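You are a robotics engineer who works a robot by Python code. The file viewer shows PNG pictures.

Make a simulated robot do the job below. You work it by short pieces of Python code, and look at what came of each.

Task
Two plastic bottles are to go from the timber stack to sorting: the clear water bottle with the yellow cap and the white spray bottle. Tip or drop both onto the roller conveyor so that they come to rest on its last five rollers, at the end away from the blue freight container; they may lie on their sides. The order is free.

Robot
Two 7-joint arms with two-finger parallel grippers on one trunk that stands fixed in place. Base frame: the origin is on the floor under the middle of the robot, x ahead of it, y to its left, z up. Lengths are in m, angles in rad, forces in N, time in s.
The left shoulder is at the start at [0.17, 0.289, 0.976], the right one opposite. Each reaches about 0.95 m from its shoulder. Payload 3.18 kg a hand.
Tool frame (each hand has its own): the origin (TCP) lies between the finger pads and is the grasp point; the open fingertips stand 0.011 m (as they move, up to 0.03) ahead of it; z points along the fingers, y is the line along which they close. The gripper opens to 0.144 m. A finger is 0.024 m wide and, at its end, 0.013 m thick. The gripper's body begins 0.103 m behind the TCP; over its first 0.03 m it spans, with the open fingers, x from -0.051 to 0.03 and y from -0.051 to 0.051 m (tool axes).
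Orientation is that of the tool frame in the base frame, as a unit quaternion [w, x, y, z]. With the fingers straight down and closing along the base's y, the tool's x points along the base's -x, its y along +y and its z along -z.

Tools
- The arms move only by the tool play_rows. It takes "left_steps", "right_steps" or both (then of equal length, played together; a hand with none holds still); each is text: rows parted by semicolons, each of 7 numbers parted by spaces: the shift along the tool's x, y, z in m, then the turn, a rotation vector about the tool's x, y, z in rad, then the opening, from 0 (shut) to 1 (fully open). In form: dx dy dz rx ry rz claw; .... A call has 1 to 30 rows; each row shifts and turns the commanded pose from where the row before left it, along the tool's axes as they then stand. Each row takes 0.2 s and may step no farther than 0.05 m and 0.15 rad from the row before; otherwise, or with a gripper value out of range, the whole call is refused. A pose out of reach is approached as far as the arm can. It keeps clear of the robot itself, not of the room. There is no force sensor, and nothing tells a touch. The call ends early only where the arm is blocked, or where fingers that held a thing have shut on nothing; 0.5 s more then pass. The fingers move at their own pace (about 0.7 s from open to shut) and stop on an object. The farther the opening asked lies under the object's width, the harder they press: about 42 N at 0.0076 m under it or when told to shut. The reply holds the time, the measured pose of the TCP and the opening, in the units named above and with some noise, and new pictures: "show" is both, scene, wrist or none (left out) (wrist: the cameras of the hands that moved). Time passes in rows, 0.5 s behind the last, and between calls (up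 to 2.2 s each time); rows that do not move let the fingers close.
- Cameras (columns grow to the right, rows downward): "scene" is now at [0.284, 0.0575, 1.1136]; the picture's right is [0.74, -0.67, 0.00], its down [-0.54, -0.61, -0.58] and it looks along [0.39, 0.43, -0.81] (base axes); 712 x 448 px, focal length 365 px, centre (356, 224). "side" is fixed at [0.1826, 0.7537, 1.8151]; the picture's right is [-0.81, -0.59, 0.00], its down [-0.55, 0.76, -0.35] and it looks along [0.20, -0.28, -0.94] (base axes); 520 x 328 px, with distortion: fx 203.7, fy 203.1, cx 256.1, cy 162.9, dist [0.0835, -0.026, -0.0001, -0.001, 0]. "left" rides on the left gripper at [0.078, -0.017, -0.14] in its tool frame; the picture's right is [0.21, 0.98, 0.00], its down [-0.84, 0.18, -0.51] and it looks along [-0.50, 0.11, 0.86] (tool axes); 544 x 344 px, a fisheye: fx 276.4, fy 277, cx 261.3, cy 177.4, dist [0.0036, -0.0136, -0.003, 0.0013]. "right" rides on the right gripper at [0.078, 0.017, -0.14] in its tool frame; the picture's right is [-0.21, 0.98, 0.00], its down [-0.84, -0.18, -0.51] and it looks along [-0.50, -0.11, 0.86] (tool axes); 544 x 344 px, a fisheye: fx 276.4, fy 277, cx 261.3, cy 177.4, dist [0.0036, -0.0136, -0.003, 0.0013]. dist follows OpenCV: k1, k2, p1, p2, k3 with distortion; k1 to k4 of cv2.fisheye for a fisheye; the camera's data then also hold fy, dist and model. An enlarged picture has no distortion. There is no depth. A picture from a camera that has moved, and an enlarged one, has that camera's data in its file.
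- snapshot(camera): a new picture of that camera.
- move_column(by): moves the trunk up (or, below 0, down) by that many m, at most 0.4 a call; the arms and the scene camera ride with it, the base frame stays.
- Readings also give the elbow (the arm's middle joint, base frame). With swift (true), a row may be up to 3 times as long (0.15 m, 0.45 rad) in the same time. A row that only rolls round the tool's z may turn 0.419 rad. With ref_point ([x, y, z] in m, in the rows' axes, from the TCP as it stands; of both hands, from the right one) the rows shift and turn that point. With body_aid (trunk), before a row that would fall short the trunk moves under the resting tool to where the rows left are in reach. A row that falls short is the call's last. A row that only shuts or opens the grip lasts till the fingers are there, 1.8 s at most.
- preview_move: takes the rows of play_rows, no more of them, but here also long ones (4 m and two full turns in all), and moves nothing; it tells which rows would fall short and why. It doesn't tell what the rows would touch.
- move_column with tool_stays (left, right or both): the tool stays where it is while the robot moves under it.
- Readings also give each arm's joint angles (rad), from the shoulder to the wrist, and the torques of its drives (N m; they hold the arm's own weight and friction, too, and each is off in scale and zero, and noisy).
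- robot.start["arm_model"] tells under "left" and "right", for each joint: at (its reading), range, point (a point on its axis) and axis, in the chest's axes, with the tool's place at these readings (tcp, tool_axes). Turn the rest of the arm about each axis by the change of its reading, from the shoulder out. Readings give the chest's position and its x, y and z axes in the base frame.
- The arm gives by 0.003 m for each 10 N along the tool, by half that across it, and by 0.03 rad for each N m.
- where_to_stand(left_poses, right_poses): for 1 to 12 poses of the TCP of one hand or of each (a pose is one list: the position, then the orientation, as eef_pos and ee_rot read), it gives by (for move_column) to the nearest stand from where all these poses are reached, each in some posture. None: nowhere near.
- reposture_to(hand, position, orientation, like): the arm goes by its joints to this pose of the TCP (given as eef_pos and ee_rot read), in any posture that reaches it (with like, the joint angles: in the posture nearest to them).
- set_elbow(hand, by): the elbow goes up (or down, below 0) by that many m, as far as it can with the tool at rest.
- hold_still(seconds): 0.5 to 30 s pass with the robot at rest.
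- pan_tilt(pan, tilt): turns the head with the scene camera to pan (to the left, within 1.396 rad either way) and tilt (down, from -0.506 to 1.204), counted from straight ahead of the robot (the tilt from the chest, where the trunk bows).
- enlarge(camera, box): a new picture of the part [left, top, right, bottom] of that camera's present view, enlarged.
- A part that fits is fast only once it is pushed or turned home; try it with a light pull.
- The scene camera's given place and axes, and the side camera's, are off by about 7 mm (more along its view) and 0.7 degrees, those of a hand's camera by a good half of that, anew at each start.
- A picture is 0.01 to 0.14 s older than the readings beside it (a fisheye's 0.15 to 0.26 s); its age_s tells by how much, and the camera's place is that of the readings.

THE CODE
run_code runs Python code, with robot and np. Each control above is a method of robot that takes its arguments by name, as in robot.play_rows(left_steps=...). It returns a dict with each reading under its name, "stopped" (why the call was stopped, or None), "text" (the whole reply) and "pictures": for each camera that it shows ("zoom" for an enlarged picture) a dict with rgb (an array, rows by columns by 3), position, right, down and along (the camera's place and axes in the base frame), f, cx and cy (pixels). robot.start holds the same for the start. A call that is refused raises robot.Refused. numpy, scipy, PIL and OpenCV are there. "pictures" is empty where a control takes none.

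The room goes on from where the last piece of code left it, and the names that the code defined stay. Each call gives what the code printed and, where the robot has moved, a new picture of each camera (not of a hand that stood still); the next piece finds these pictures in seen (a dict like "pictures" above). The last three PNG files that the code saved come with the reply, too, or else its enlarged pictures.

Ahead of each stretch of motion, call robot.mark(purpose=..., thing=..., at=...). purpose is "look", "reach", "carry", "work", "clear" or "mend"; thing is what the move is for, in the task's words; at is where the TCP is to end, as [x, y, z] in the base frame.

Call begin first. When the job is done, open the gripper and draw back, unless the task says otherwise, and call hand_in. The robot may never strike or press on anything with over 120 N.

Request:
begin()

```text
The code runs in /workdir/runs/start0.
t: 0.0
left_eef_pos: [0.4672, 0.5018, 0.8575]
left_ee_rot: [0.0, 0.0, 1.0, 0.0]
left_opening: 0.1441
left_joint angles: [0.901, 2.135, -0.223, 2.15, 2.56, -1.618, 0.864]
left_joint torques: [6.12, 14.22, 8.62, -2.97, 0.52, -0.2, 0.33]
left_elbow: [0.1475, 0.5983, 1.1661]
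right_eef_pos: [0.705, -0.4255, 0.8203]
right_ee_rot: [0.0, 0.001, 1.0, 0.0]
right_opening: 0.1438
right_joint angles: [2.197, 0.937, -1.3, 1.477, 2.398, -2.321, 1.391]
right_joint torques: [22.49, 0.36, 14.12, 1.32, 0.13, 0.12, -0.15]
right_elbow: [0.4112, -0.5637, 0.9833]
trunk travel left (down, up): [-0.068, 0.301]
chest position: [0.154, -0.0002, 0.9886]
chest axes: [[0.8079, -0.0002, -0.5894], [0.0002, 1.0, 0.0], [0.5894, -0.0001, 0.8079]]
head pan, tilt: [0.84, 0.953]
at 0 s; pictures: scene, right, left, side
```

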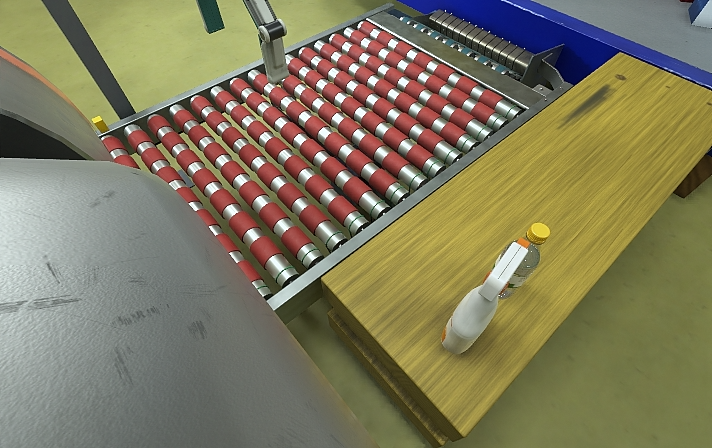

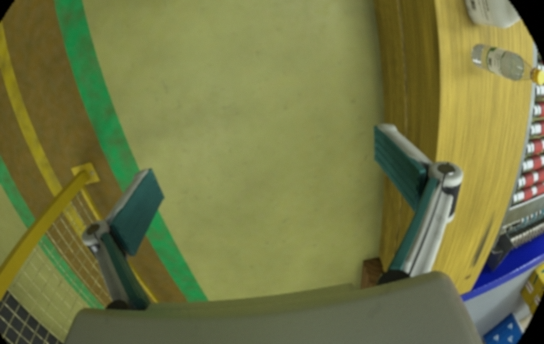

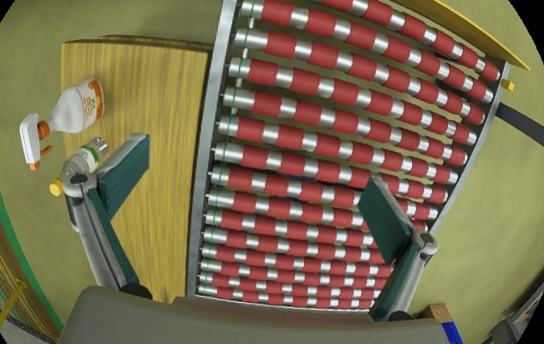

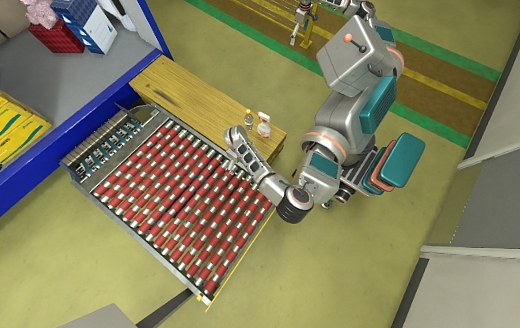

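```python
import json
from PIL import Image
print(robot.start.keys())
print(robot.start['arm_model'])
for k,p in robot.start['pictures'].items():
    print(k,{a:(b if a!='rgb' else b.shape) for a,b in p.items()})
z1=robot.enlarge(camera='scene',box=[420,200,590,370])
z2=robot.enlarge(camera='side',box=[215,85,305,165])
z3=robot.enlarge(camera='left',box=[0,50,160,230])
for z in (z1,z2,z3):
    print({a:(b if a!='rgb' else b.shape) for a,b in z['pictures']['zoom'].items()})
```

```text
dict_keys(['stopped', 'text', 't', 'left_eef_pos', 'left_ee_rot', 'left_opening', 'left_joint angles', 'left_joint torques', 'left_elbow', 'right_eef_pos', 'right_ee_rot', 'right_opening', 'right_joint angles', 'right_joint torques', 'right_elbow', 'trunk travel left (down, up)', 'chest position', 'chest axes', 'head pan, tilt', 'pictures', 'arm_model'])
{'left': {'at': [0.90076, 2.13419, -0.2234, 2.15007, 2.56022, -1.6174, 0.86411], 'range': [[-1.15192, 2.96706], [-0.40143, 2.56563], [-2.56563, 2.56563], [0.03491, 2.51327], [-2.86234, 2.86234], [-2.86234, 2.86234], [-3.00197, 3.00197]], 'point': [[0.02, 0.2156, 0.0], [0.02, 0.2886, 0.0], [-0.0257, 0.3809, 0.0362], [-0.1088, 0.6, 0.141], [-0.0146, 0.585, 0.1996], [0.1816, 0.5019, 0.282], [0.2141, 0.502, 0.2376]], 'axis': [[0.0, -1.0, 0.0], [0.621, 0.0, 0.7838], [0.4186, -0.8454, -0.3317], [0.5086, 0.5208, -0.6856], [-0.8588, 0.3637, -0.3608], [-0.8268, -0.5623, 0.015], [-0.59, -0.0004, 0.8074]], 'slides': [False, False, False, False, False, False, False], 'tcp': [0.3297, 0.5021, 0.0793], 'tool_axes': [[-0.8074, 0.0003, -0.59], [0.0, 1.0, 0.0005], [0.59, 0.0004, -0.8074]]}, 'right': {'at': [2.19685, 0.93742, -1.30079, 1.47637, 2.39773, -2.32146, 1.39103], 'range': [[-1.15192, 2.96706], [-0.40143, 2.56563], [-2.56563, 2.56563], [0.03491, 2.51327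], [-2.86234, 2.86234], [-2.86234, 2.86234], [-3.00197, 3.00197]], 'point': [[0.02, -0.2156, 0.0], [0.02, -0.2886, 0.0], [0.0724, -0.3766, 0.0379], [0.2094, -0.5641, 0.1472], [0.2785, -0.538, 0.2314], [0.3964, -0.4256, 0.3916], [0.4289, -0.4256, 0.3472]], 'axis': [[0.0, -1.0, 0.0], [0.5859, 0.0, -0.8104], [0.4796, -0.806, 0.3468], [-0.7389, -0.1579, 0.6551], [0.5164, 0.4919, 0.701], [0.9829, -0.1554, 0.0986], [0.5899, 0.0002, -0.8075]], 'slides': [False, False, False, False, False, False, False], 'tcp': [0.5445, -0.4256, 0.1889], 'tool_axes': [[-0.8075, 0.0008, -0.5899], [0.0005, 1.0, 0.0006], [0.5899, 0.0002, -0.8075]]}}
scene {'position': array([0.284 , 0.0575, 1.1136]), 'right': array([ 0.7447, -0.6674,  0.    ]), 'down': array([-0.5437, -0.6067, -0.5799]), 'along': array([ 0.387 ,  0.4319, -0.8147]), 'f': 364.6, 'cx': 356.0, 'cy': 224.0, 'age_s': 0.125, 'rgb': (448, 712, 3)}
right {'position': array([ 0.626 , -0.4091,  0.9602]), 'right': array([ 0.2112,  0.9775, -0.0015]), 'down': array([ 0.8426, -0.1813,  0.5071]), 'along': array([ 0.4953, -0.1083, -0.8619]), 'f': 276.4, 'cx': 261.3, 'cy': 177.4, 'fy': 277.0, 'dist': array([ 0.0036, -0.0136, -0.003 ,  0.0013]), 'model': 'fisheye', 'age_s': 0.222, 'rgb': (344, 544, 3)}
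left {'position': array([0.3889, 0.4846, 0.9965]), 'right': array([-2.071e-01,  9.783e-01,  4.000e-04]), 'down': array([0.8427, 0.1782, 0.508 ]), 'along': array([ 0.4969,  0.1056, -0.8613]), 'f': 276.4, 'cx': 261.3, 'cy': 177.4, 'fy': 277.0, 'dist': array([ 0.0036, -0.0136, -0.003 ,  0.0013]), 'model': 'fisheye', 'age_s': 0.206, 'rgb': (344, 544, 3)}
side {'position': array([0.1826, 0.7537, 1.8151]), 'right': array([-0.8084, -0.5886,  0.    ]), 'down': array([-0.552 ,  0.7581, -0.3472]), 'along': array([ 0.2043, -0.2806, -0.9378]), 'f': 203.7, 'cx': 256.1, 'cy': 162.9, 'fy': 203.1, 'dist': array([ 0.0835, -0.026 , -0.0001, -0.001 ,  0.    ]), 'model': 'radial', 'age_s': 0.126, 'rgb': (328, 520, 3)}
{'position': array([0.284 , 0.0575, 1.1136]), 'right': array([ 0.7447, -0.6674,  0.    ]), 'down': array([-0.5437, -0.6067, -0.5799]), 'along': array([ 0.387 ,  0.4319, -0.8147]), 'f': 960.7, 'cx': -36.7, 'cy': 63.2, 'age_s': 0.125, 'rgb': (448, 712, 3)}
{'position': array([0.1826, 0.7537, 1.8151]), 'right': array([-0.8084, -0.5886,  0.    ]), 'down': array([-0.552 ,  0.7581, -0.3472]), 'along': array([ 0.2043, -0.2806, -0.9378]), 'f': 839.9, 'cx': 244.0, 'cy': 318.6, 'age_s': 0.126, 'rgb': (327, 520, 3)}
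{'position': array([0.3889, 0.4846, 0.9965]), 'right': array([-2.071e-01,  9.783e-01,  4.000e-04]), 'down': array([0.8427, 0.1782, 0.508 ]), 'along': array([ 0.4969,  0.1056, -0.8613]), 'f': 435.1, 'cx': 711.9, 'cy': 381.9, 'age_s': 0.206, 'rgb': (544, 544, 3)}
at 0 s; pictures: 002_zoom.png, 003_zoom.png, 004_zoom.png
```

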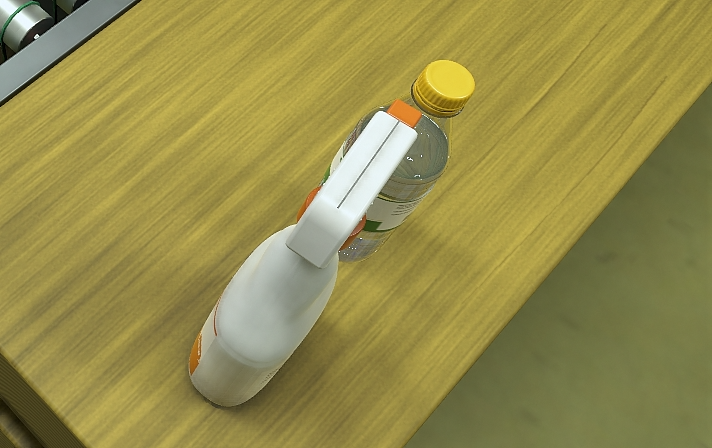

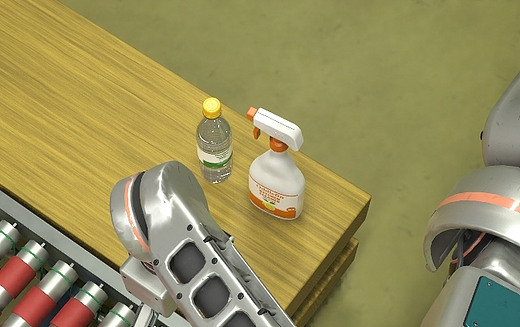

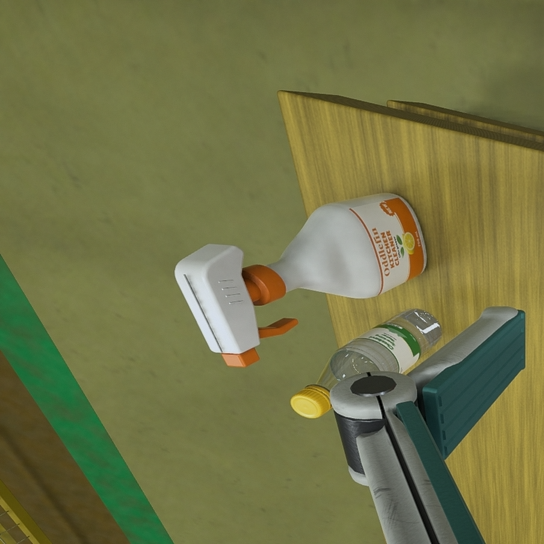

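```python
Z={}
Z['scene_b']=z1['pictures']['zoom'];Z['side_b']=z2['pictures']['zoom'];Z['left_b']=z3['pictures']['zoom']
def zoom(name,cam,box):
    Z[name]=robot.enlarge(camera=cam,box=box)['pictures']['zoom']
    p=Z[name];print(name,p['f'],p['cx'],p['cy'],p['rgb'].shape)
zoom('side_c','side',[130,140,310,320])
zoom('left_c','left',[200,0,544,200])
zoom('right_b','right',[440,0,544,110])
```

```text
side_c 382.4 324.6 42.8 (327, 520, 3)
left_c 225.9 59.4 484.2 (544, 544, 3)
right_b 293.6 -85.9 629.5 (544, 544, 3)
at 0 s; pictures: 005_zoom.png, 006_zoom.png, 007_zoom.png
```

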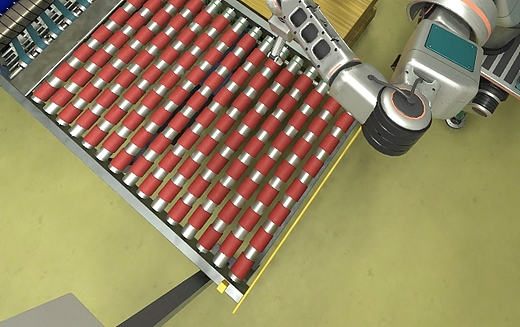

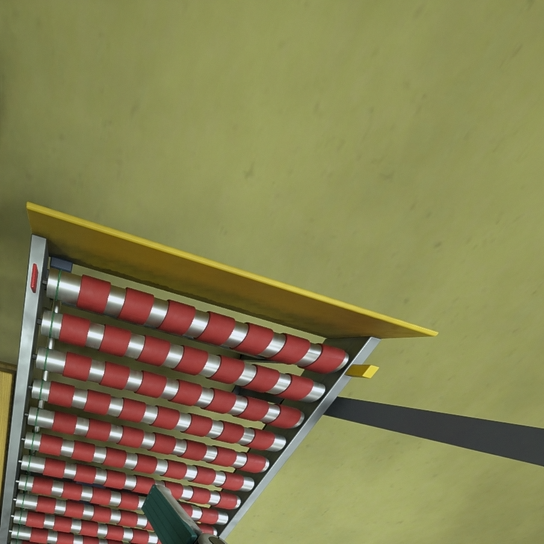

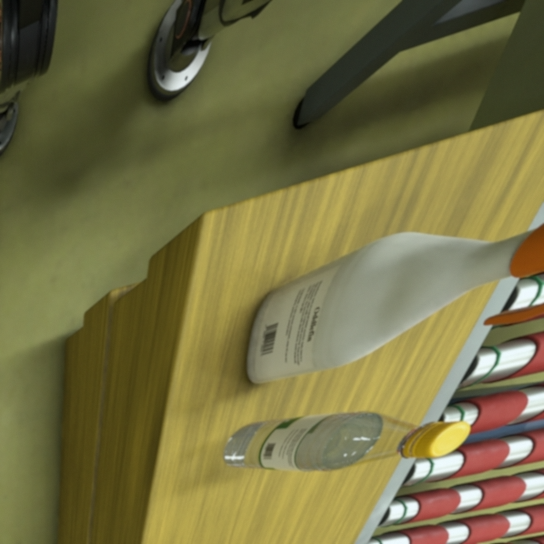

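```python
import cv2
from scipy.spatial.transform import Rotation as Rot
np.set_printoptions(precision=4,suppress=True)
S=robot.start['pictures']
def ray(p,u,v):
    f=p['f'];fy=p.get('fy',f)
    K=np.array([[f,0,p['cx']],[0,fy,p['cy']],[0,0,1.]])
    m=p.get('model')
    pt=np.array([[[u,v]]],float)
    if m=='fisheye': x,y=cv2.fisheye.undistortPoints(pt,K,np.array(p['dist'],float))[0,0]
    elif m=='radial': x,y=cv2.undistortPoints(pt,K,np.array(p['dist'],float))[0,0]
    else: x,y=(u-p['cx'])/f,(v-p['cy'])/fy
    d=x*np.array(p['right'])+y*np.array(p['down'])+np.array(p['along'])
    return np.array(p['position']),d/np.linalg.norm(d)
def proj(p,P):
    P=np.atleast_2d(np.array(P,float))-p['position']
    c=np.stack([P@p['right'],P@p['down'],P@p['along']],1)
    f=p['f'];fy=p.get('fy',f)
    K=np.array([[f,0,p['cx']],[0,fy,p['cy']],[0,0,1.]])
    m=p.get('model')
    if m=='fisheye': return cv2.fisheye.projectPoints(c[None],np.zeros(3),np.zeros(3),K,np.array(p['dist'],float))[0][0]
    if m=='radial': return cv2.projectPoints(c,np.zeros(3),np.zeros(3),K,np.array(p['dist'],float))[0][:,0]
    return np.stack([c[:,0]/c[:,2]*f+p['cx'],c[:,1]/c[:,2]*fy+p['cy']],1)
def tri(*obs):
    A=np.zeros((3,3));b=np.zeros(3);rs=[]
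    for p,u,v in obs:
        o,d=ray(p,u,v);M=np.eye(3)-np.outer(d,d);A+=M;b+=M@o;rs.append((o,M))
    X=np.linalg.solve(A,b)
    return X,np.array([np.linalg.norm(M@(X-o)) for o,M in rs])
def onz(p,u,v,z):
    o,d=ray(p,u,v);return o+d*(z-o[2])/d[2]
print('cap',tri((Z['scene_b'],446,78),(Z['side_b'],211.5,103),(Z['left_b'],306,405),(Z['right_b'],453,437)))
print('timber corner',tri((S['scene'],464,436),(Z['side_b'],371,195),(Z['left_b'],278,91),(Z['right_b'],204,211)))
print('timber corner2',tri((S['scene'],322,278),(S['left'],210,52)))
print('nozzle top',tri((Z['scene_b'],409,106),(Z['side_b'],251,108),(Z['left_b'],229,366)))
print('head back top',tri((Z['scene_b'],322,220),(Z['side_b'],298,130),(Z['left_b'],182,272)))
print('head front top',tri((Z['scene_b'],399,122),(Z['side_b'],259,111),(Z['left_b'],220,350)))
print('yellow block',tri((S['scene'],98,119),(Z['side_c'],221,287),(Z['left_c'],370,372)))
print('plate top corner far',tri((Z['side_c'],234,313),(Z['left_c'],437,334)))
```

```text
cap (array([0.7246, 0.1132, 0.6155]), array([0.0115, 0.0079, 0.0059, 0.0034]))
timber corner (array([ 0.4543, -0.0141,  0.3982]), array([0.0106, 0.0107, 0.0066, 0.0043]))
timber corner2 (array([0.4653, 0.3841, 0.3897]), array([0.0092, 0.0092]))
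nozzle top (array([0.6472, 0.1107, 0.6682]), array([0.0099, 0.0108, 0.0051]))
head back top (array([0.5637, 0.0999, 0.663 ]), array([0.0051, 0.0107, 0.0069]))
head front top (array([0.6331, 0.1082, 0.6684]), array([0.0105, 0.0106, 0.0049]))
yellow block (array([0.2839, 1.187 , 0.4293]), array([0.0183, 0.0167, 0.0053]))
plate top corner far (array([0.1973, 1.2092, 0.4583]), array([0.0085, 0.0085]))
at 0 s; pictures: none, as the robot has not moved
```

```python
zoom('side_bb','side',[238,102,288,142])
zoom('scene_r','scene',[230,170,430,330])
zoom('left_r','left',[170,0,330,190])
```

```text
side_bb 1676.6 203.2 499.1 (327, 520, 3)
scene_r 1020.8 428.8 151.2 (448, 712, 3)
left_r 655.2 306.6 512.7 (544, 544, 3)
at 0 s; pictures: 008_zoom.png, 009_zoom.png, 010_zoom.png
```

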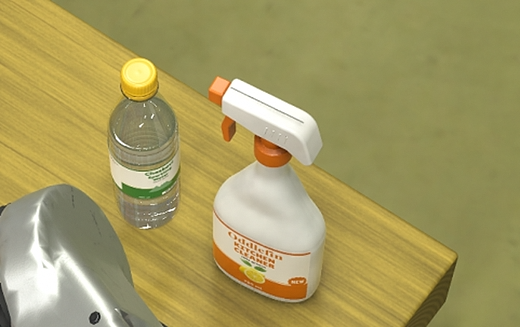

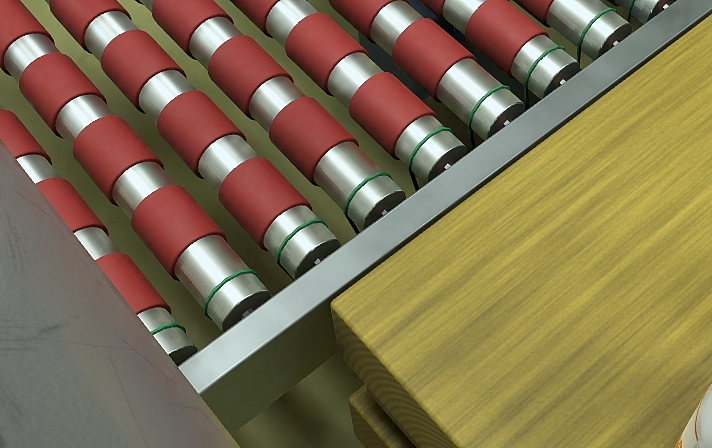

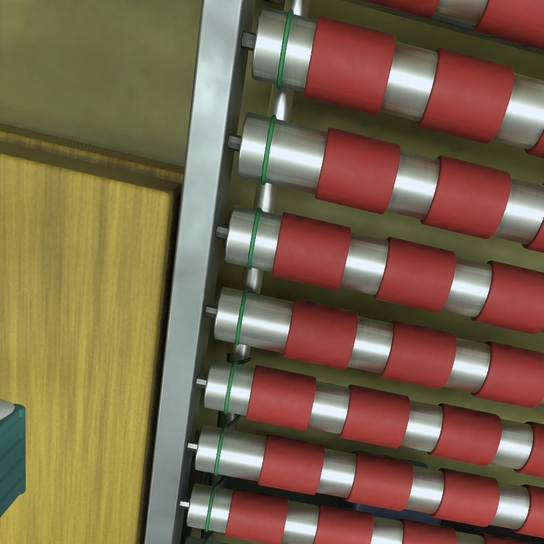

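```python
zoom('scene_f','scene',[80,50,280,180])
zoom('side_f','side',[150,240,250,320])
zoom('left_f','left',[420,40,540,190])
```

```text
scene_f 1256.3 962.5 599.6 (448, 712, 3)
side_f 870.2 492.1 -321.1 (327, 520, 3)
left_f 245.2 18.0 525.6 (544, 544, 3)
at 0 s; pictures: 011_zoom.png, 012_zoom.png, 013_zoom.png
```

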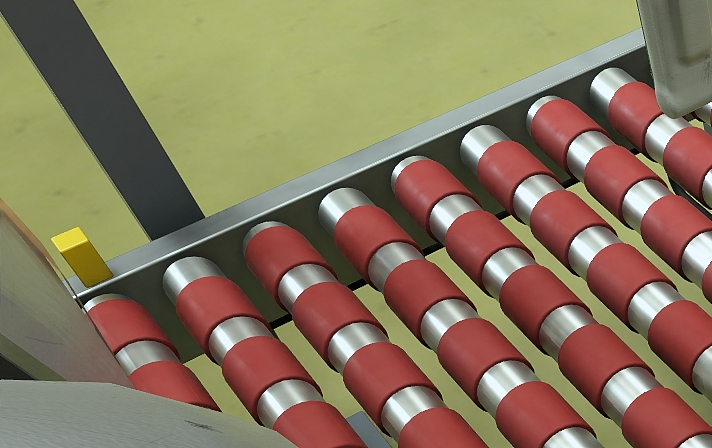

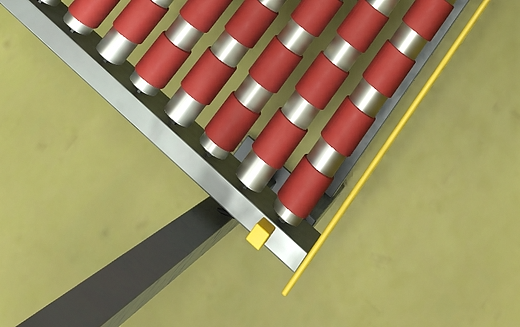

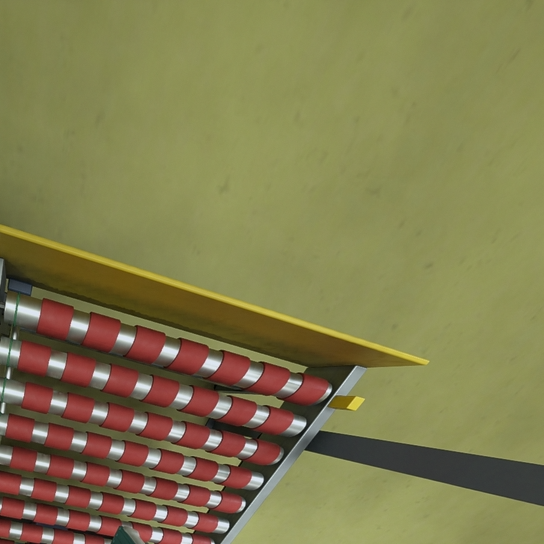

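```python
zoom('scene_t','scene',[480,20,712,200])
zoom('side_t','side',[110,45,220,140])
zoom('side_n','side',[215,130,315,230])
```

```text
scene_t 907.4 -174.0 507.7 (448, 712, 3)
side_t 716.9 569.7 405.2 (327, 520, 3)
side_n 669.3 230.9 108.1 (327, 520, 3)
at 0 s; pictures: 014_zoom.png, 015_zoom.png, 016_zoom.png
```

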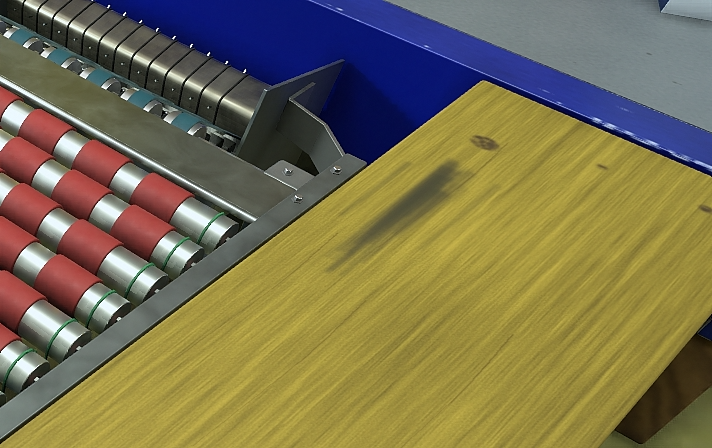

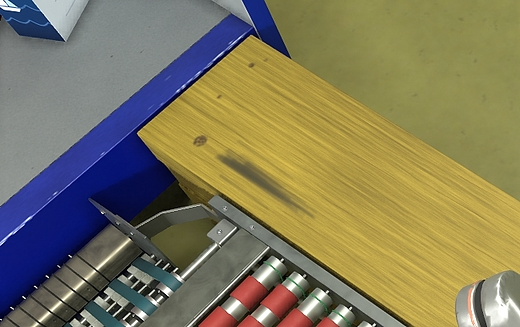

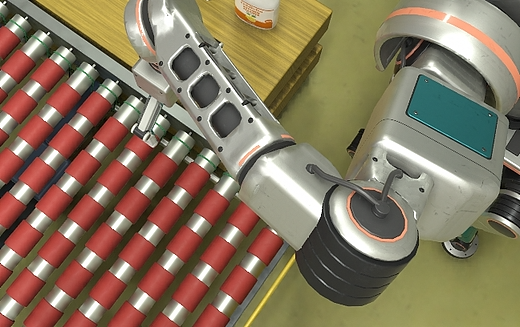

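```python
from scipy.optimize import least_squares
for k in S: Z[k]=S[k]
obs={
'cap':[('scene_b',446,79),('side_bb',139.5,73),('left_b',306,405),('right_b',453,437)],
'tc1':[('scene',464,436),('side_bb',457,254),('left_b',278,91),('right_b',204,211)],
'tc2':[('scene_r',331,303),('left_r',171,192)],
'noz':[('scene_b',410,106),('side_bb',213,84),('left_b',229,366)],
'grooveF':[('scene_b',400,123),('side_bb',230,87),('left_b',222,351)],
'grooveB':[('scene_b',337,208),('side_bb',304,123),('left_b',186,276)],
'yblock':[('scene_f',70,239),('side_f',258,236),('left_f',355,403)],
'plate':[('side_f',284,295),('left_f',428,362)],
'knot':[('scene_t',484,143),('side_t',200,141)],
'knot2':[('scene_t',603,166),('side_t',219,97)],
'knot3':[('scene_t',706,209),('side_t',251,65)],
'tc3':[('scene_t',483,81),('side_t',138,132)],
'bolt1':[('scene_t',337,170),('side_t',225,209)],
'bolt2':[('scene_t',298,198),('side_t',252,227)],
'bolt3':[('scene_t',288,172),('side_t',219,231)],
'ax3':[('scene_r',250,311),('left_r',234,142)],
'ax4':[('scene_r',320,262),('left_r',222,232)],
'ax5':[('scene_r',387,213),('left_r',211,311)],
'ax6':[('scene_r',449,167),('left_r',201,382)],
'ax7':[('scene_r',508,124),('left_r',192,446)],
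'ax8':[('scene_r',564,82),('left_r',185,504)],
}
cams=['scene','side','left','right']
def corr(p,c):
    R=Rot.from_rotvec(c[3:]).as_matrix();q=dict(p)
    q['position']=np.array(p['position'])+c[:3]
    for k in('right','down','along'):q[k]=R@np.array(p[k])
    return q
def res(x,show=False):
    C={c:x[6*i:6*i+6] for i,c in enumerate(cams)};r=[]
    for c in cams:
        s=1 if c in('scene','side') else .55
        r+=list(C[c][:3]/(0.006*s))+list(C[c][3:]/(0.009*s))
    P={}
    for n,ob in obs.items():
        oo=[(corr(Z[k],C[k.split('_')[0]]),u,v) for k,u,v in ob]
        X,e=tri(*oo);P[n]=X
        if show:print(n,X,e)
        for p,u,v in oo:
            o,d=ray(p,u,v);r+=list((np.eye(3)-np.outer(d,d))@(X-o)/0.0015)
    zs=np.array([P[k][2] for k in('tc1','tc2','tc3','knot','knot2','knot3')])
    r+=list((zs-zs.mean())/0.003)
    return np.array(r)
for n,ob in obs.items(): print(n,*tri(*[(Z[k],u,v) for k,u,v in ob]))
sol=least_squares(res,np.zeros(24),loss='soft_l1',x_scale=0.01)
print(sol.x.reshape(4,6));_=res(sol.x,True)
```

```text
cap [0.7239 0.1137 0.6148] [0.0122 0.0101 0.0055 0.0025]
tc1 [ 0.454  -0.0139  0.3977] [0.011  0.0114 0.0065 0.0042]
tc2 [0.4648 0.3828 0.3934] [0.0069 0.0069]
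noz [0.6482 0.1119 0.6665] [0.011  0.0117 0.0031]
grooveF [0.635  0.1083 0.6659] [0.0107 0.0108 0.0039]
grooveB [0.57   0.1002 0.6624] [0.0099 0.0121 0.0047]
yblock [0.2815 1.1871 0.4286] [0.0182 0.0172 0.0058]
plate [0.1971 1.2119 0.4563] [0.0071 0.0071]
knot [1.6271 0.2953 0.4159] [0.0183 0.0183]
knot2 [1.6857 0.1718 0.418 ] [0.0189 0.0189]
knot3 [1.693  0.0519 0.4173] [0.0171 0.0171]
tc3 [1.7689 0.3651 0.4169] [0.0188 0.0188]
bolt1 [1.4475 0.3966 0.4053] [0.019 0.019]
bolt2 [1.3582 0.3969 0.4068] [0.0173 0.0173]
bolt3 [1.4299 0.4455 0.3863] [0.0173 0.0173]
ax3 [0.4176 0.4274 0.3781] [0.0057 0.0057]
ax4 [0.4883 0.4272 0.3729] [0.0055 0.0055]
ax5 [0.5598 0.4267 0.3717] [0.0064 0.0064]
ax6 [0.6313 0.4264 0.371 ] [0.0067 0.0067]
ax7 [0.7039 0.426  0.3692] [0.0069 0.0069]
ax8 [0.7779 0.4267 0.367 ] [0.0077 0.0077]
[[-0.0041  0.0062 -0.0029 -0.0068  0.0113  0.0076]
 [ 0.0029 -0.0009 -0.0001  0.0021 -0.0064 -0.0015]
 [-0.0012 -0.0008  0.0021  0.0014  0.0055 -0.002 ]
 [ 0.0015 -0.0003 -0.001  -0.0014 -0.0037 -0.0005]]
cap [0.725  0.115  0.6107] [0.0007 0.0006 0.0006 0.0003]
tc1 [ 0.4535 -0.0135  0.3939] [0.0002 0.0009 0.0008 0.0005]
tc2 [0.4551 0.3833 0.3891] [0.0012 0.0012]
noz [0.6469 0.114  0.6646] [0.0009 0.0023 0.0016]
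grooveF [0.6337 0.1105 0.6643] [0.0001 0.0004 0.0005]
grooveB [0.5682 0.1027 0.6619] [0.0001 0.0011 0.0012]
yblock [0.2776 1.1918 0.4224] [0.0009 0.0004 0.0009]
plate [0.2026 1.2084 0.4658] [0. 0.]
knot [1.6512 0.3006 0.3923] [0.0001 0.0001]
knot2 [1.7134 0.1748 0.3932] [0.001 0.001]
knot3 [1.7226 0.0523 0.3919] [0. 0.]
tc3 [1.7958 0.3719 0.3923] [0.001 0.001]
bolt1 [1.4659 0.4031 0.3833] [0.0011 0.0011]
bolt2 [1.3741 0.4031 0.386 ] [0.0001 0.0001]
bolt3 [1.447  0.4526 0.3645] [0.001 0.001]
ax3 [0.4078 0.4281 0.3717] [0.0002 0.0002]
ax4 [0.4785 0.428  0.3674] [0.0006 0.0006]
ax5 [0.5497 0.4275 0.3674] [0.0001 0.0001]
ax6 [0.6205 0.4271 0.3682] [0.0002 0.0002]
ax7 [0.6918 0.4266 0.368 ] [0.0004 0.0004]
ax8 [0.7641 0.4272 0.3672] [0.0001 0.0001]
at 0 s; pictures: none, as the robot has not moved
```

```python
CC={c:sol.x[6*i:6*i+6] for i,c in enumerate(cams)}
def ZC(k): return corr(Z[k],CC[k.split('_')[0]])
zoom('left_bb','left',[15,70,115,180])
zoom('scene_bb','scene',[430,215,560,360])
def ring(c,yaw,a,b,z,n=2.0):
    t=np.linspace(0,2*np.pi,80)
    x=a*np.sign(np.cos(t))*abs(np.cos(t))**(2/n);y=b*np.sign(np.sin(t))*abs(np.sin(t))**(2/n)
    return np.stack([c[0]+x*np.cos(yaw)-y*np.sin(yaw),c[1]+x*np.sin(yaw)+y*np.cos(yaw),z+0*t],1)
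def overlay(p,curves,s=2,crop=None):
    im=cv2.resize(np.ascontiguousarray(p['rgb']),None,fx=s,fy=s,interpolation=cv2.INTER_CUBIC)
    for c in curves:
        q=(proj(p,c)*s*16).astype(np.int32)
        cv2.polylines(im,[q],False,(0,80,255),1,cv2.LINE_AA,4)
    if crop: im=im[crop[1]*s:crop[3]*s,crop[0]*s:crop[2]*s]
    return im
zt=0.392;sc=(0.588,0.105);syaw=0.12;wc=(0.725,0.115)
cur=[ring(sc,syaw,.05,.029,zt+h,2.5) for h in(0.005,0.06,0.11)]+[ring(sc,syaw,.017,.017,zt+h) for h in(.2,.22)]
cur+=[ring(wc,0,.032,.032,zt+h) for h in(0.01,.07,.13)]+[ring(wc,0,.015,.015,.611)]
Image.fromarray(overlay(ZC('scene_bb'),cur)).save('a.png')
Image.fromarray(overlay(ZC('side_bb'),cur,3,[80,30,380,327])).save('b.png')
Image.fromarray(np.hstack([overlay(ZC('left_bb'),cur,2,[100,100,544,500]),overlay(ZC('right_b'),cur,2,[180,140,544,540])])).save('c.png')
```

```text
left_bb 689.1 946.9 473.2 (544, 544, 3)
scene_bb 1126.4 -73.5 27.8 (448, 712, 3)
at 0 s; pictures: a.png, b.png, c.png
```

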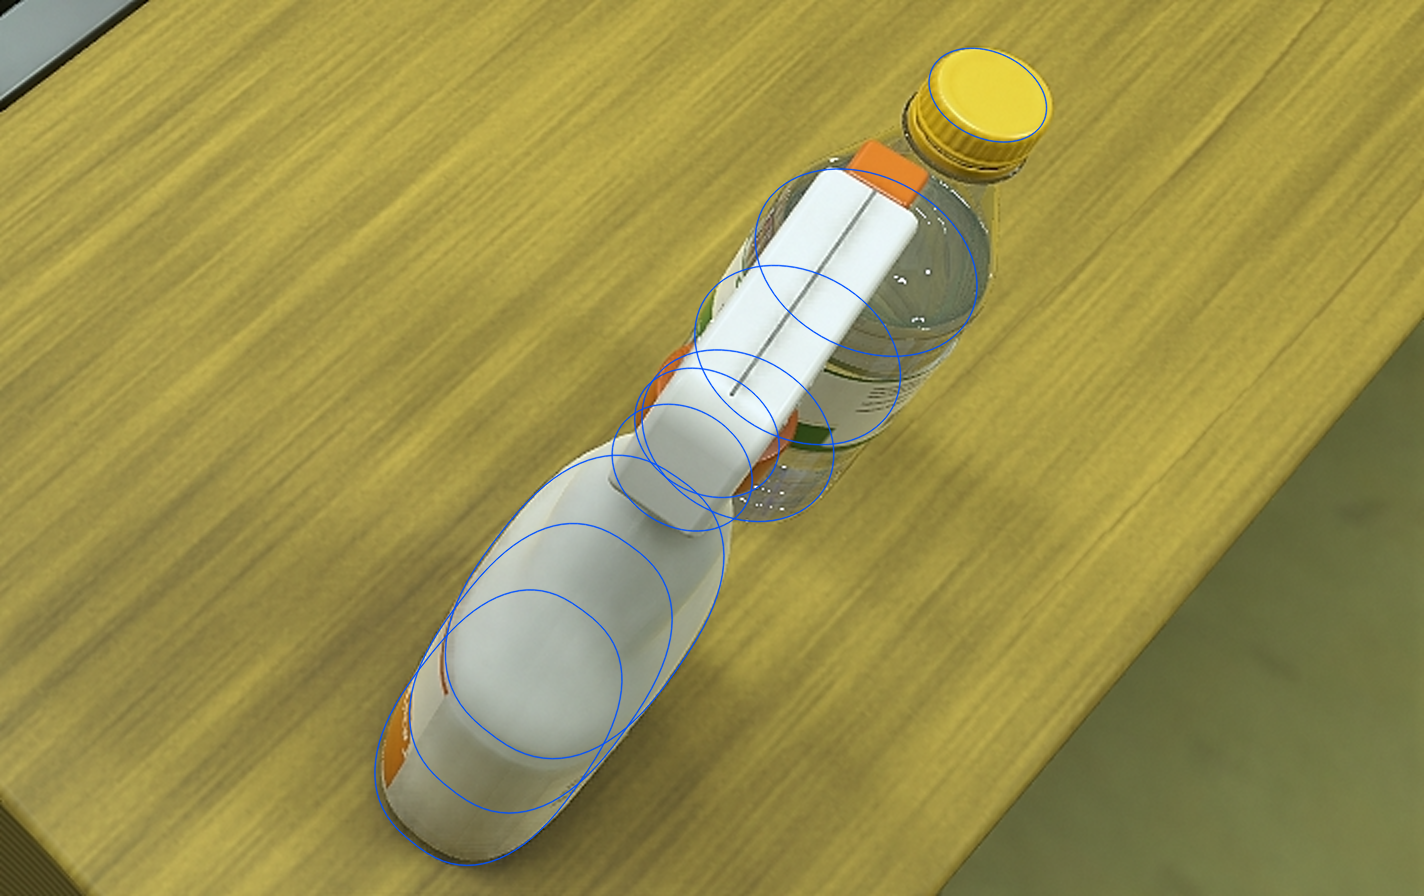

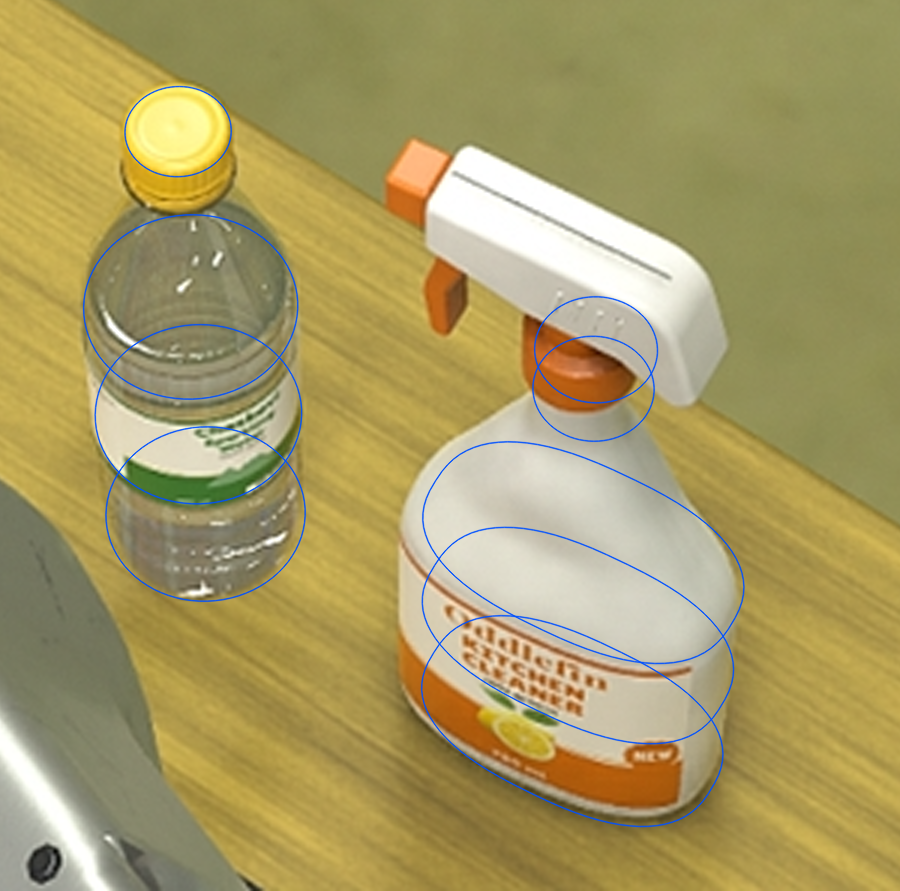

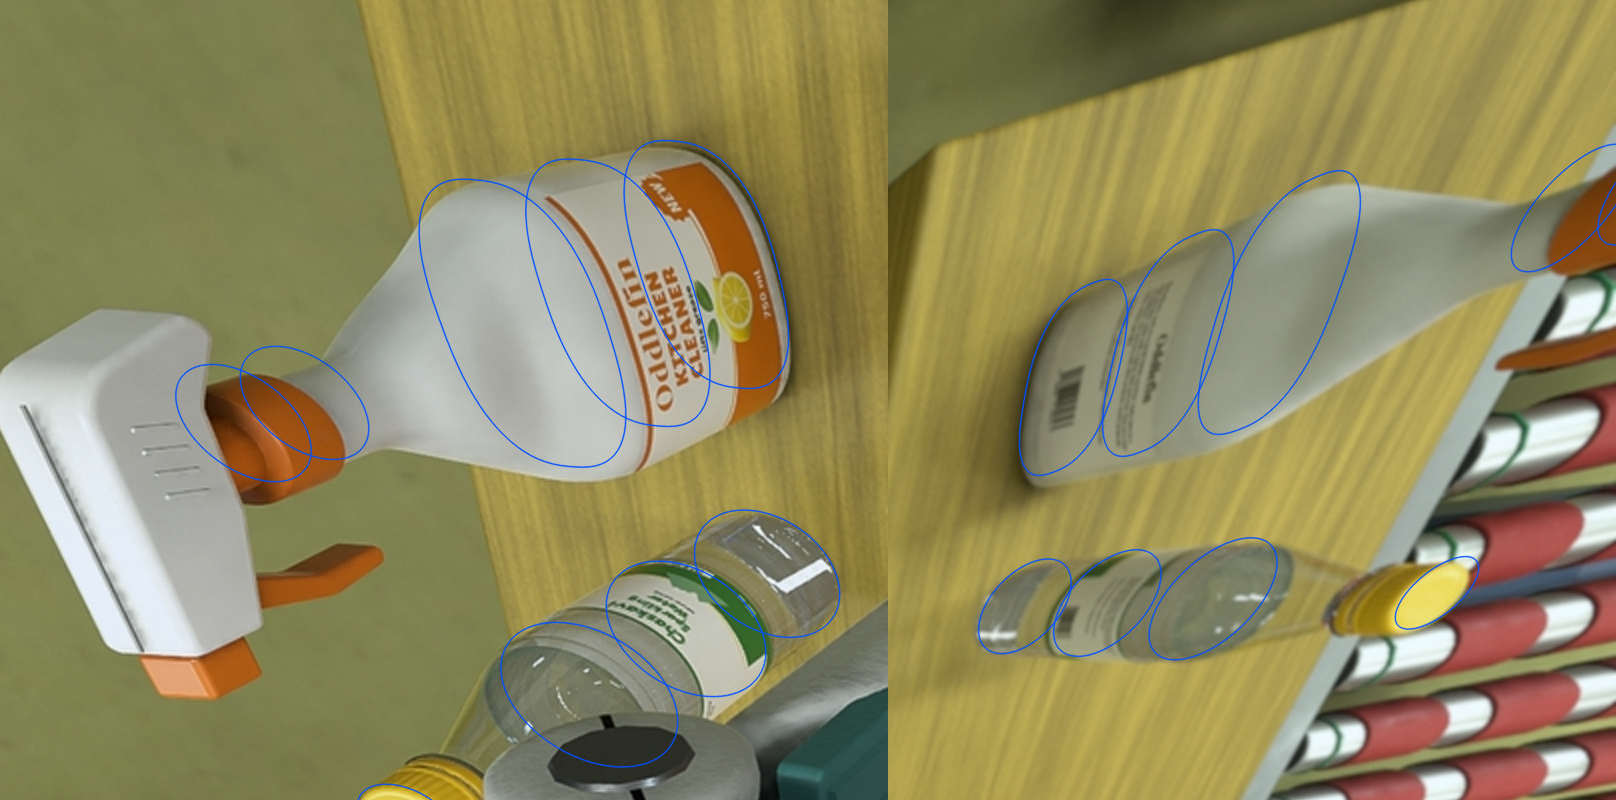

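```python
sc=(0.593,0.1055)
zoom('scene_g','scene',[170,0,320,100])
zoom('side_g','side',[275,0,375,65])
cur=[]
for i in range(1,8):
    x=0.4785+(i-4)*0.0713
    cur.append(np.array([[x,y,0.368] for y in np.linspace(0.428,1.17,20)]))
    for y in(0.43,1.165):
        t=np.linspace(0,2*np.pi,40);cur.append(np.stack([x+.025*np.cos(t),y+0*t,.368+.025*np.sin(t)],1))
    for y in(0.555,):
        t=np.linspace(0,2*np.pi,40);cur.append(np.stack([x+.028*np.cos(t),y+0*t,.368+.028*np.sin(t)],1))
cur.append(np.array([[.2026,y,0.466] for y in np.linspace(0.385,1.208,20)]))
Image.fromarray(np.hstack([overlay(ZC('left_c'),cur),overlay(ZC('left_r'),cur)])).save('a.png')
Image.fromarray(overlay(ZC('scene_g'),[],1)).save('b.png')
Image.fromarray(overlay(ZC('side_g'),[],2)).save('c.png')
# finger points in tool plane x=0
p=S['left'];T=np.array(robot.start['left_eef_pos'])
for uv in [(77,182),(62,186),(425,243),(437,245),(148,135),(132,134),(135,290)]:
    o,d=ray(p,*uv);X=o+d*(T[0]-0.012-o[0])/d[0];print(uv,X-T)
```

```text
scene_g 1633.2 853.3 1003.5 (448, 712, 3)
side_g 1071.7 -90.3 825.9 (327, 520, 3)
(77, 182) [-0.012  -0.0821  0.0556]
(62, 186) [-0.012  -0.0871  0.0605]
(425, 243) [-0.012   0.0765  0.0575]
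(437, 245) [-0.012   0.0847  0.0582]
(148, 135) [-0.012  -0.0691 -0.0002]
(132, 134) [-0.012  -0.0784  0.0019]
(135, 290) [-0.012  -0.0387  0.0975]
at 0 s; pictures: b.png, c.png
```

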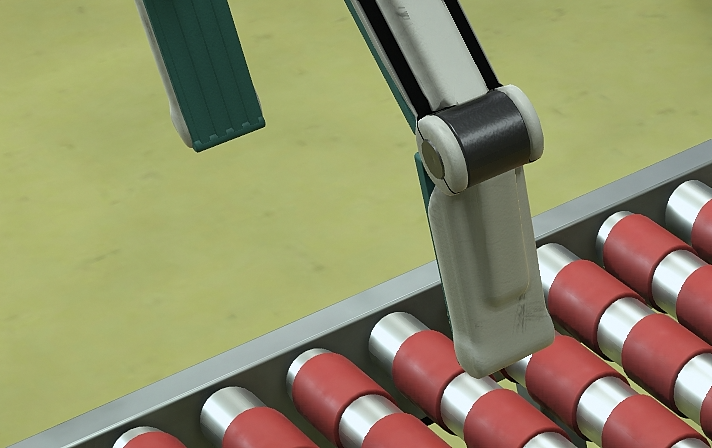

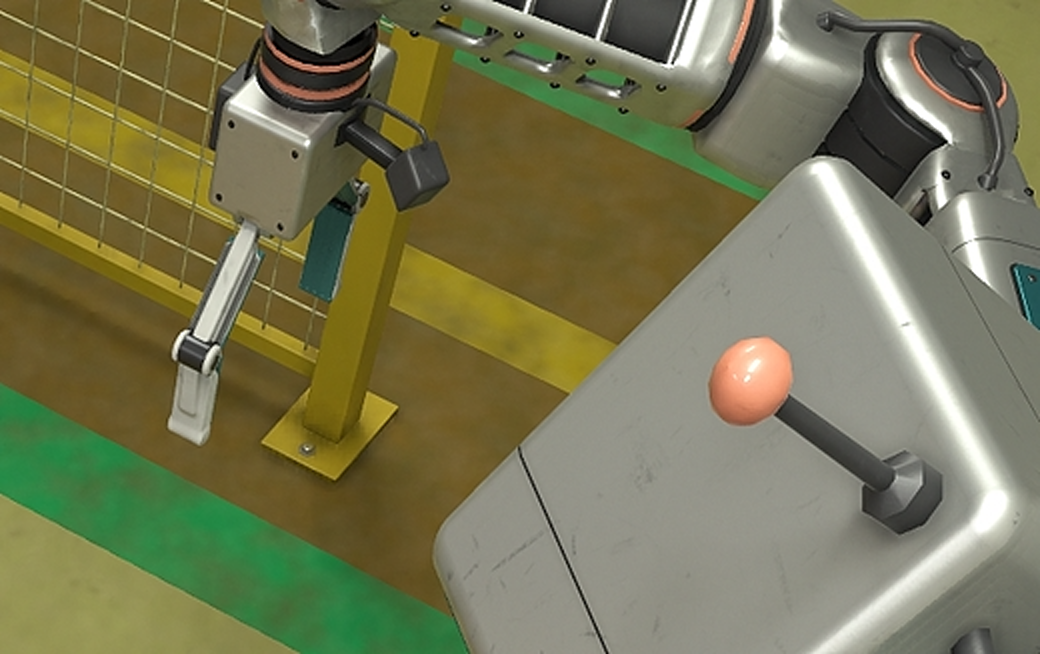

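View /workdir/runs/start0/a.png

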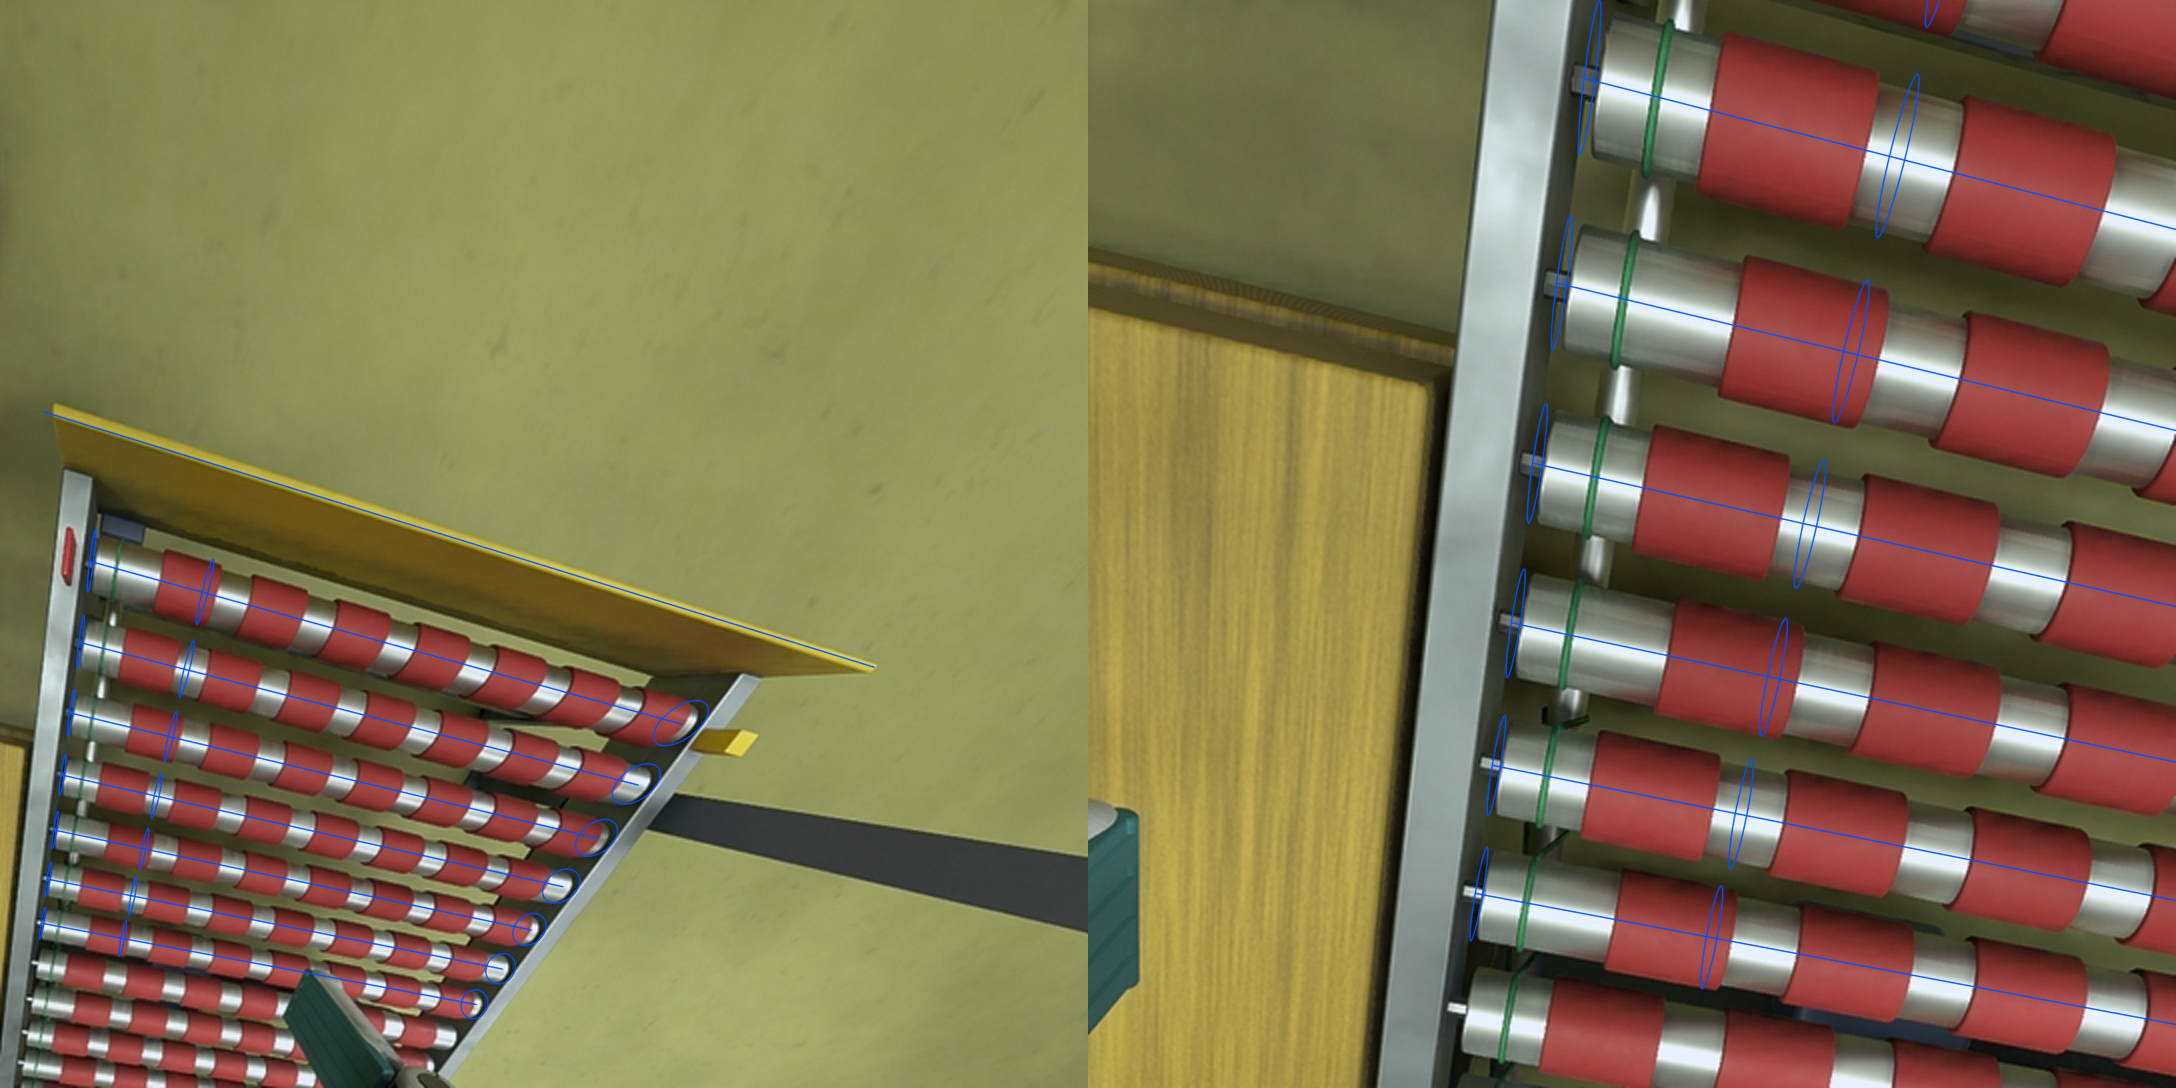

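```python
from scipy.spatial.transform import Slerp
def q2R(q): return Rot.from_quat([q[1],q[2],q[3],q[0]])
def R2q(R): q=R.as_quat();return [q[3],q[0],q[1],q[2]]
def toolR(yaw,a):
    e=np.array([np.cos(yaw),np.sin(yaw),0]);n=np.array([-np.sin(yaw),np.cos(yaw),0]);k=np.array([0,0,1.])
    z=-n*np.cos(a)-k*np.sin(a);y=-e
    return Rot.from_matrix(np.stack([np.cross(y,z),y,z],1))
def bez(P,t):
    P=[np.array(p,float) for p in P]
    while len(P)>1:P=[(1-t)*a+t*b for a,b in zip(P,P[1:])]
    return P[0]
def sstep(t,a,b):
    u=np.clip((t-a)/(b-a),0,1);return u*u*(3-2*u)
def path(P,R0,R1,g0,g1,rw=(0,1),gw=(0,1),v=0.04,w=0.125,ramp=(2,3)):
    ts=np.linspace(0,1,600);sl=Slerp([0,1],Rot.concatenate([R0,R1]))
    ps=np.array([bez(P,t) for t in ts]);fr=sstep(ts,*rw);ang=(R0.inv()*R1).magnitude()
    c=np.r_[0,np.cumsum(np.maximum(np.linalg.norm(np.diff(ps,axis=0),axis=1)/v,np.diff(fr)*ang/w))]
    n=1
    while True:
        i=np.arange(n);sp=np.minimum(1,np.minimum((i+1)/(ramp[0]+1),(n-i)/(ramp[1]+1)))
        if sp.sum()>=c[-1]:break
        n+=1
    tt=np.interp(np.cumsum(sp)/sp.sum()*c[-1],c,ts)
    return [(bez(P,t),sl(float(sstep(t,*rw))),g0+(g1-g0)*float(sstep(t,*gw))) for t in tt]
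def rows(p,R,W):
    out=[]
    for p1,R1,g in W:
        d=R.inv().apply(p1-p);r=(R.inv()*R1).as_rotvec()
        out.append(' '.join('%.5f'%x for x in [*d,*r,g]));p,R=p1,R1
    return '; '.join(out)
def pose(r): return np.array(r['left_eef_pos']),q2R(r['left_ee_rot'])
A=np.radians(30)
Gs=np.array([sc[0],sc[1],0.475]);Rs=toolR(syaw,A);zs=Rs.apply([0,0,1])
PREs=Gs-0.09*zs
Rrel=toolR(0,A+np.pi/2)
p0,R0=pose(robot.start)
W1=path([p0,p0+[0.04,-0.06,-0.08],PREs-0.14*zs,PREs],R0,Rs,1,0.93,rw=(0,0.9))
print(len(W1));print(robot.preview_move(left_steps=rows(p0,R0,W1))['text'])
Ds=np.array([0.3715,0.72,0.431])
W2=path([Gs,Gs+[0,0,0.16],Ds+[0,0,0.2],Ds],Rs,Rrel,0,0,rw=(0.08,0.88))
print(len(W2))
Wall=W1[1::2]+[W1[-1],(Gs,Rs,.93)]+W2[1::2]+[W2[-1]]
print(len(Wall));pv=robot.preview_move(left_steps=rows(p0,R0,Wall));print(pv)
Gw=np.array([wc[0],wc[1],0.487])
for yw in(0,0.3,0.6,0.8):
    print(yw,robot.where_to_stand(left_poses=[[*Gs,*R2q(Rs)],[*Ds,*R2q(Rrel)],[*Gw,*R2q(toolR(yw,A))],[.443,.95,.43,*R2q(Rrel)],[.443,.6,.43,*R2q(Rrel)]])['text'])
```

```text
21
left hand would fall short: row 17, 18, 20 (row 17: joint 1, 5 at its end (1 is at the shoulder); short by 0.024 m and 0.087 rad; another posture of the arm reaches the last pose; with body_aid the robot looks for a place from which the rows are in reach)
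22
24
{'stopped': None, 'text': 'left hand would fall short: row 9, 10, 11, 12, 13, 14 (row 9: joint 1, 5 at its end (1 is at the shoulder); short by 0.061 m and 0.157 rad; another posture of the arm reaches the last pose; with body_aid the robot looks for a place from which the rows are in reach)', 'left hand would fall short': 'row 9, 10, 11, 12, 13, 14 (row 9: joint 1, 5 at its end (1 is at the shoulder); short by 0.061 m and 0.157 rad; another posture of the arm reaches the last pose; with body_aid the robot looks for a place from which the rows are in reach)', 'pictures': {}}
0 by: None
0.3 by: None
0.6 by: None
0.8 by: None
at 0 s; pictures: scene, side
```

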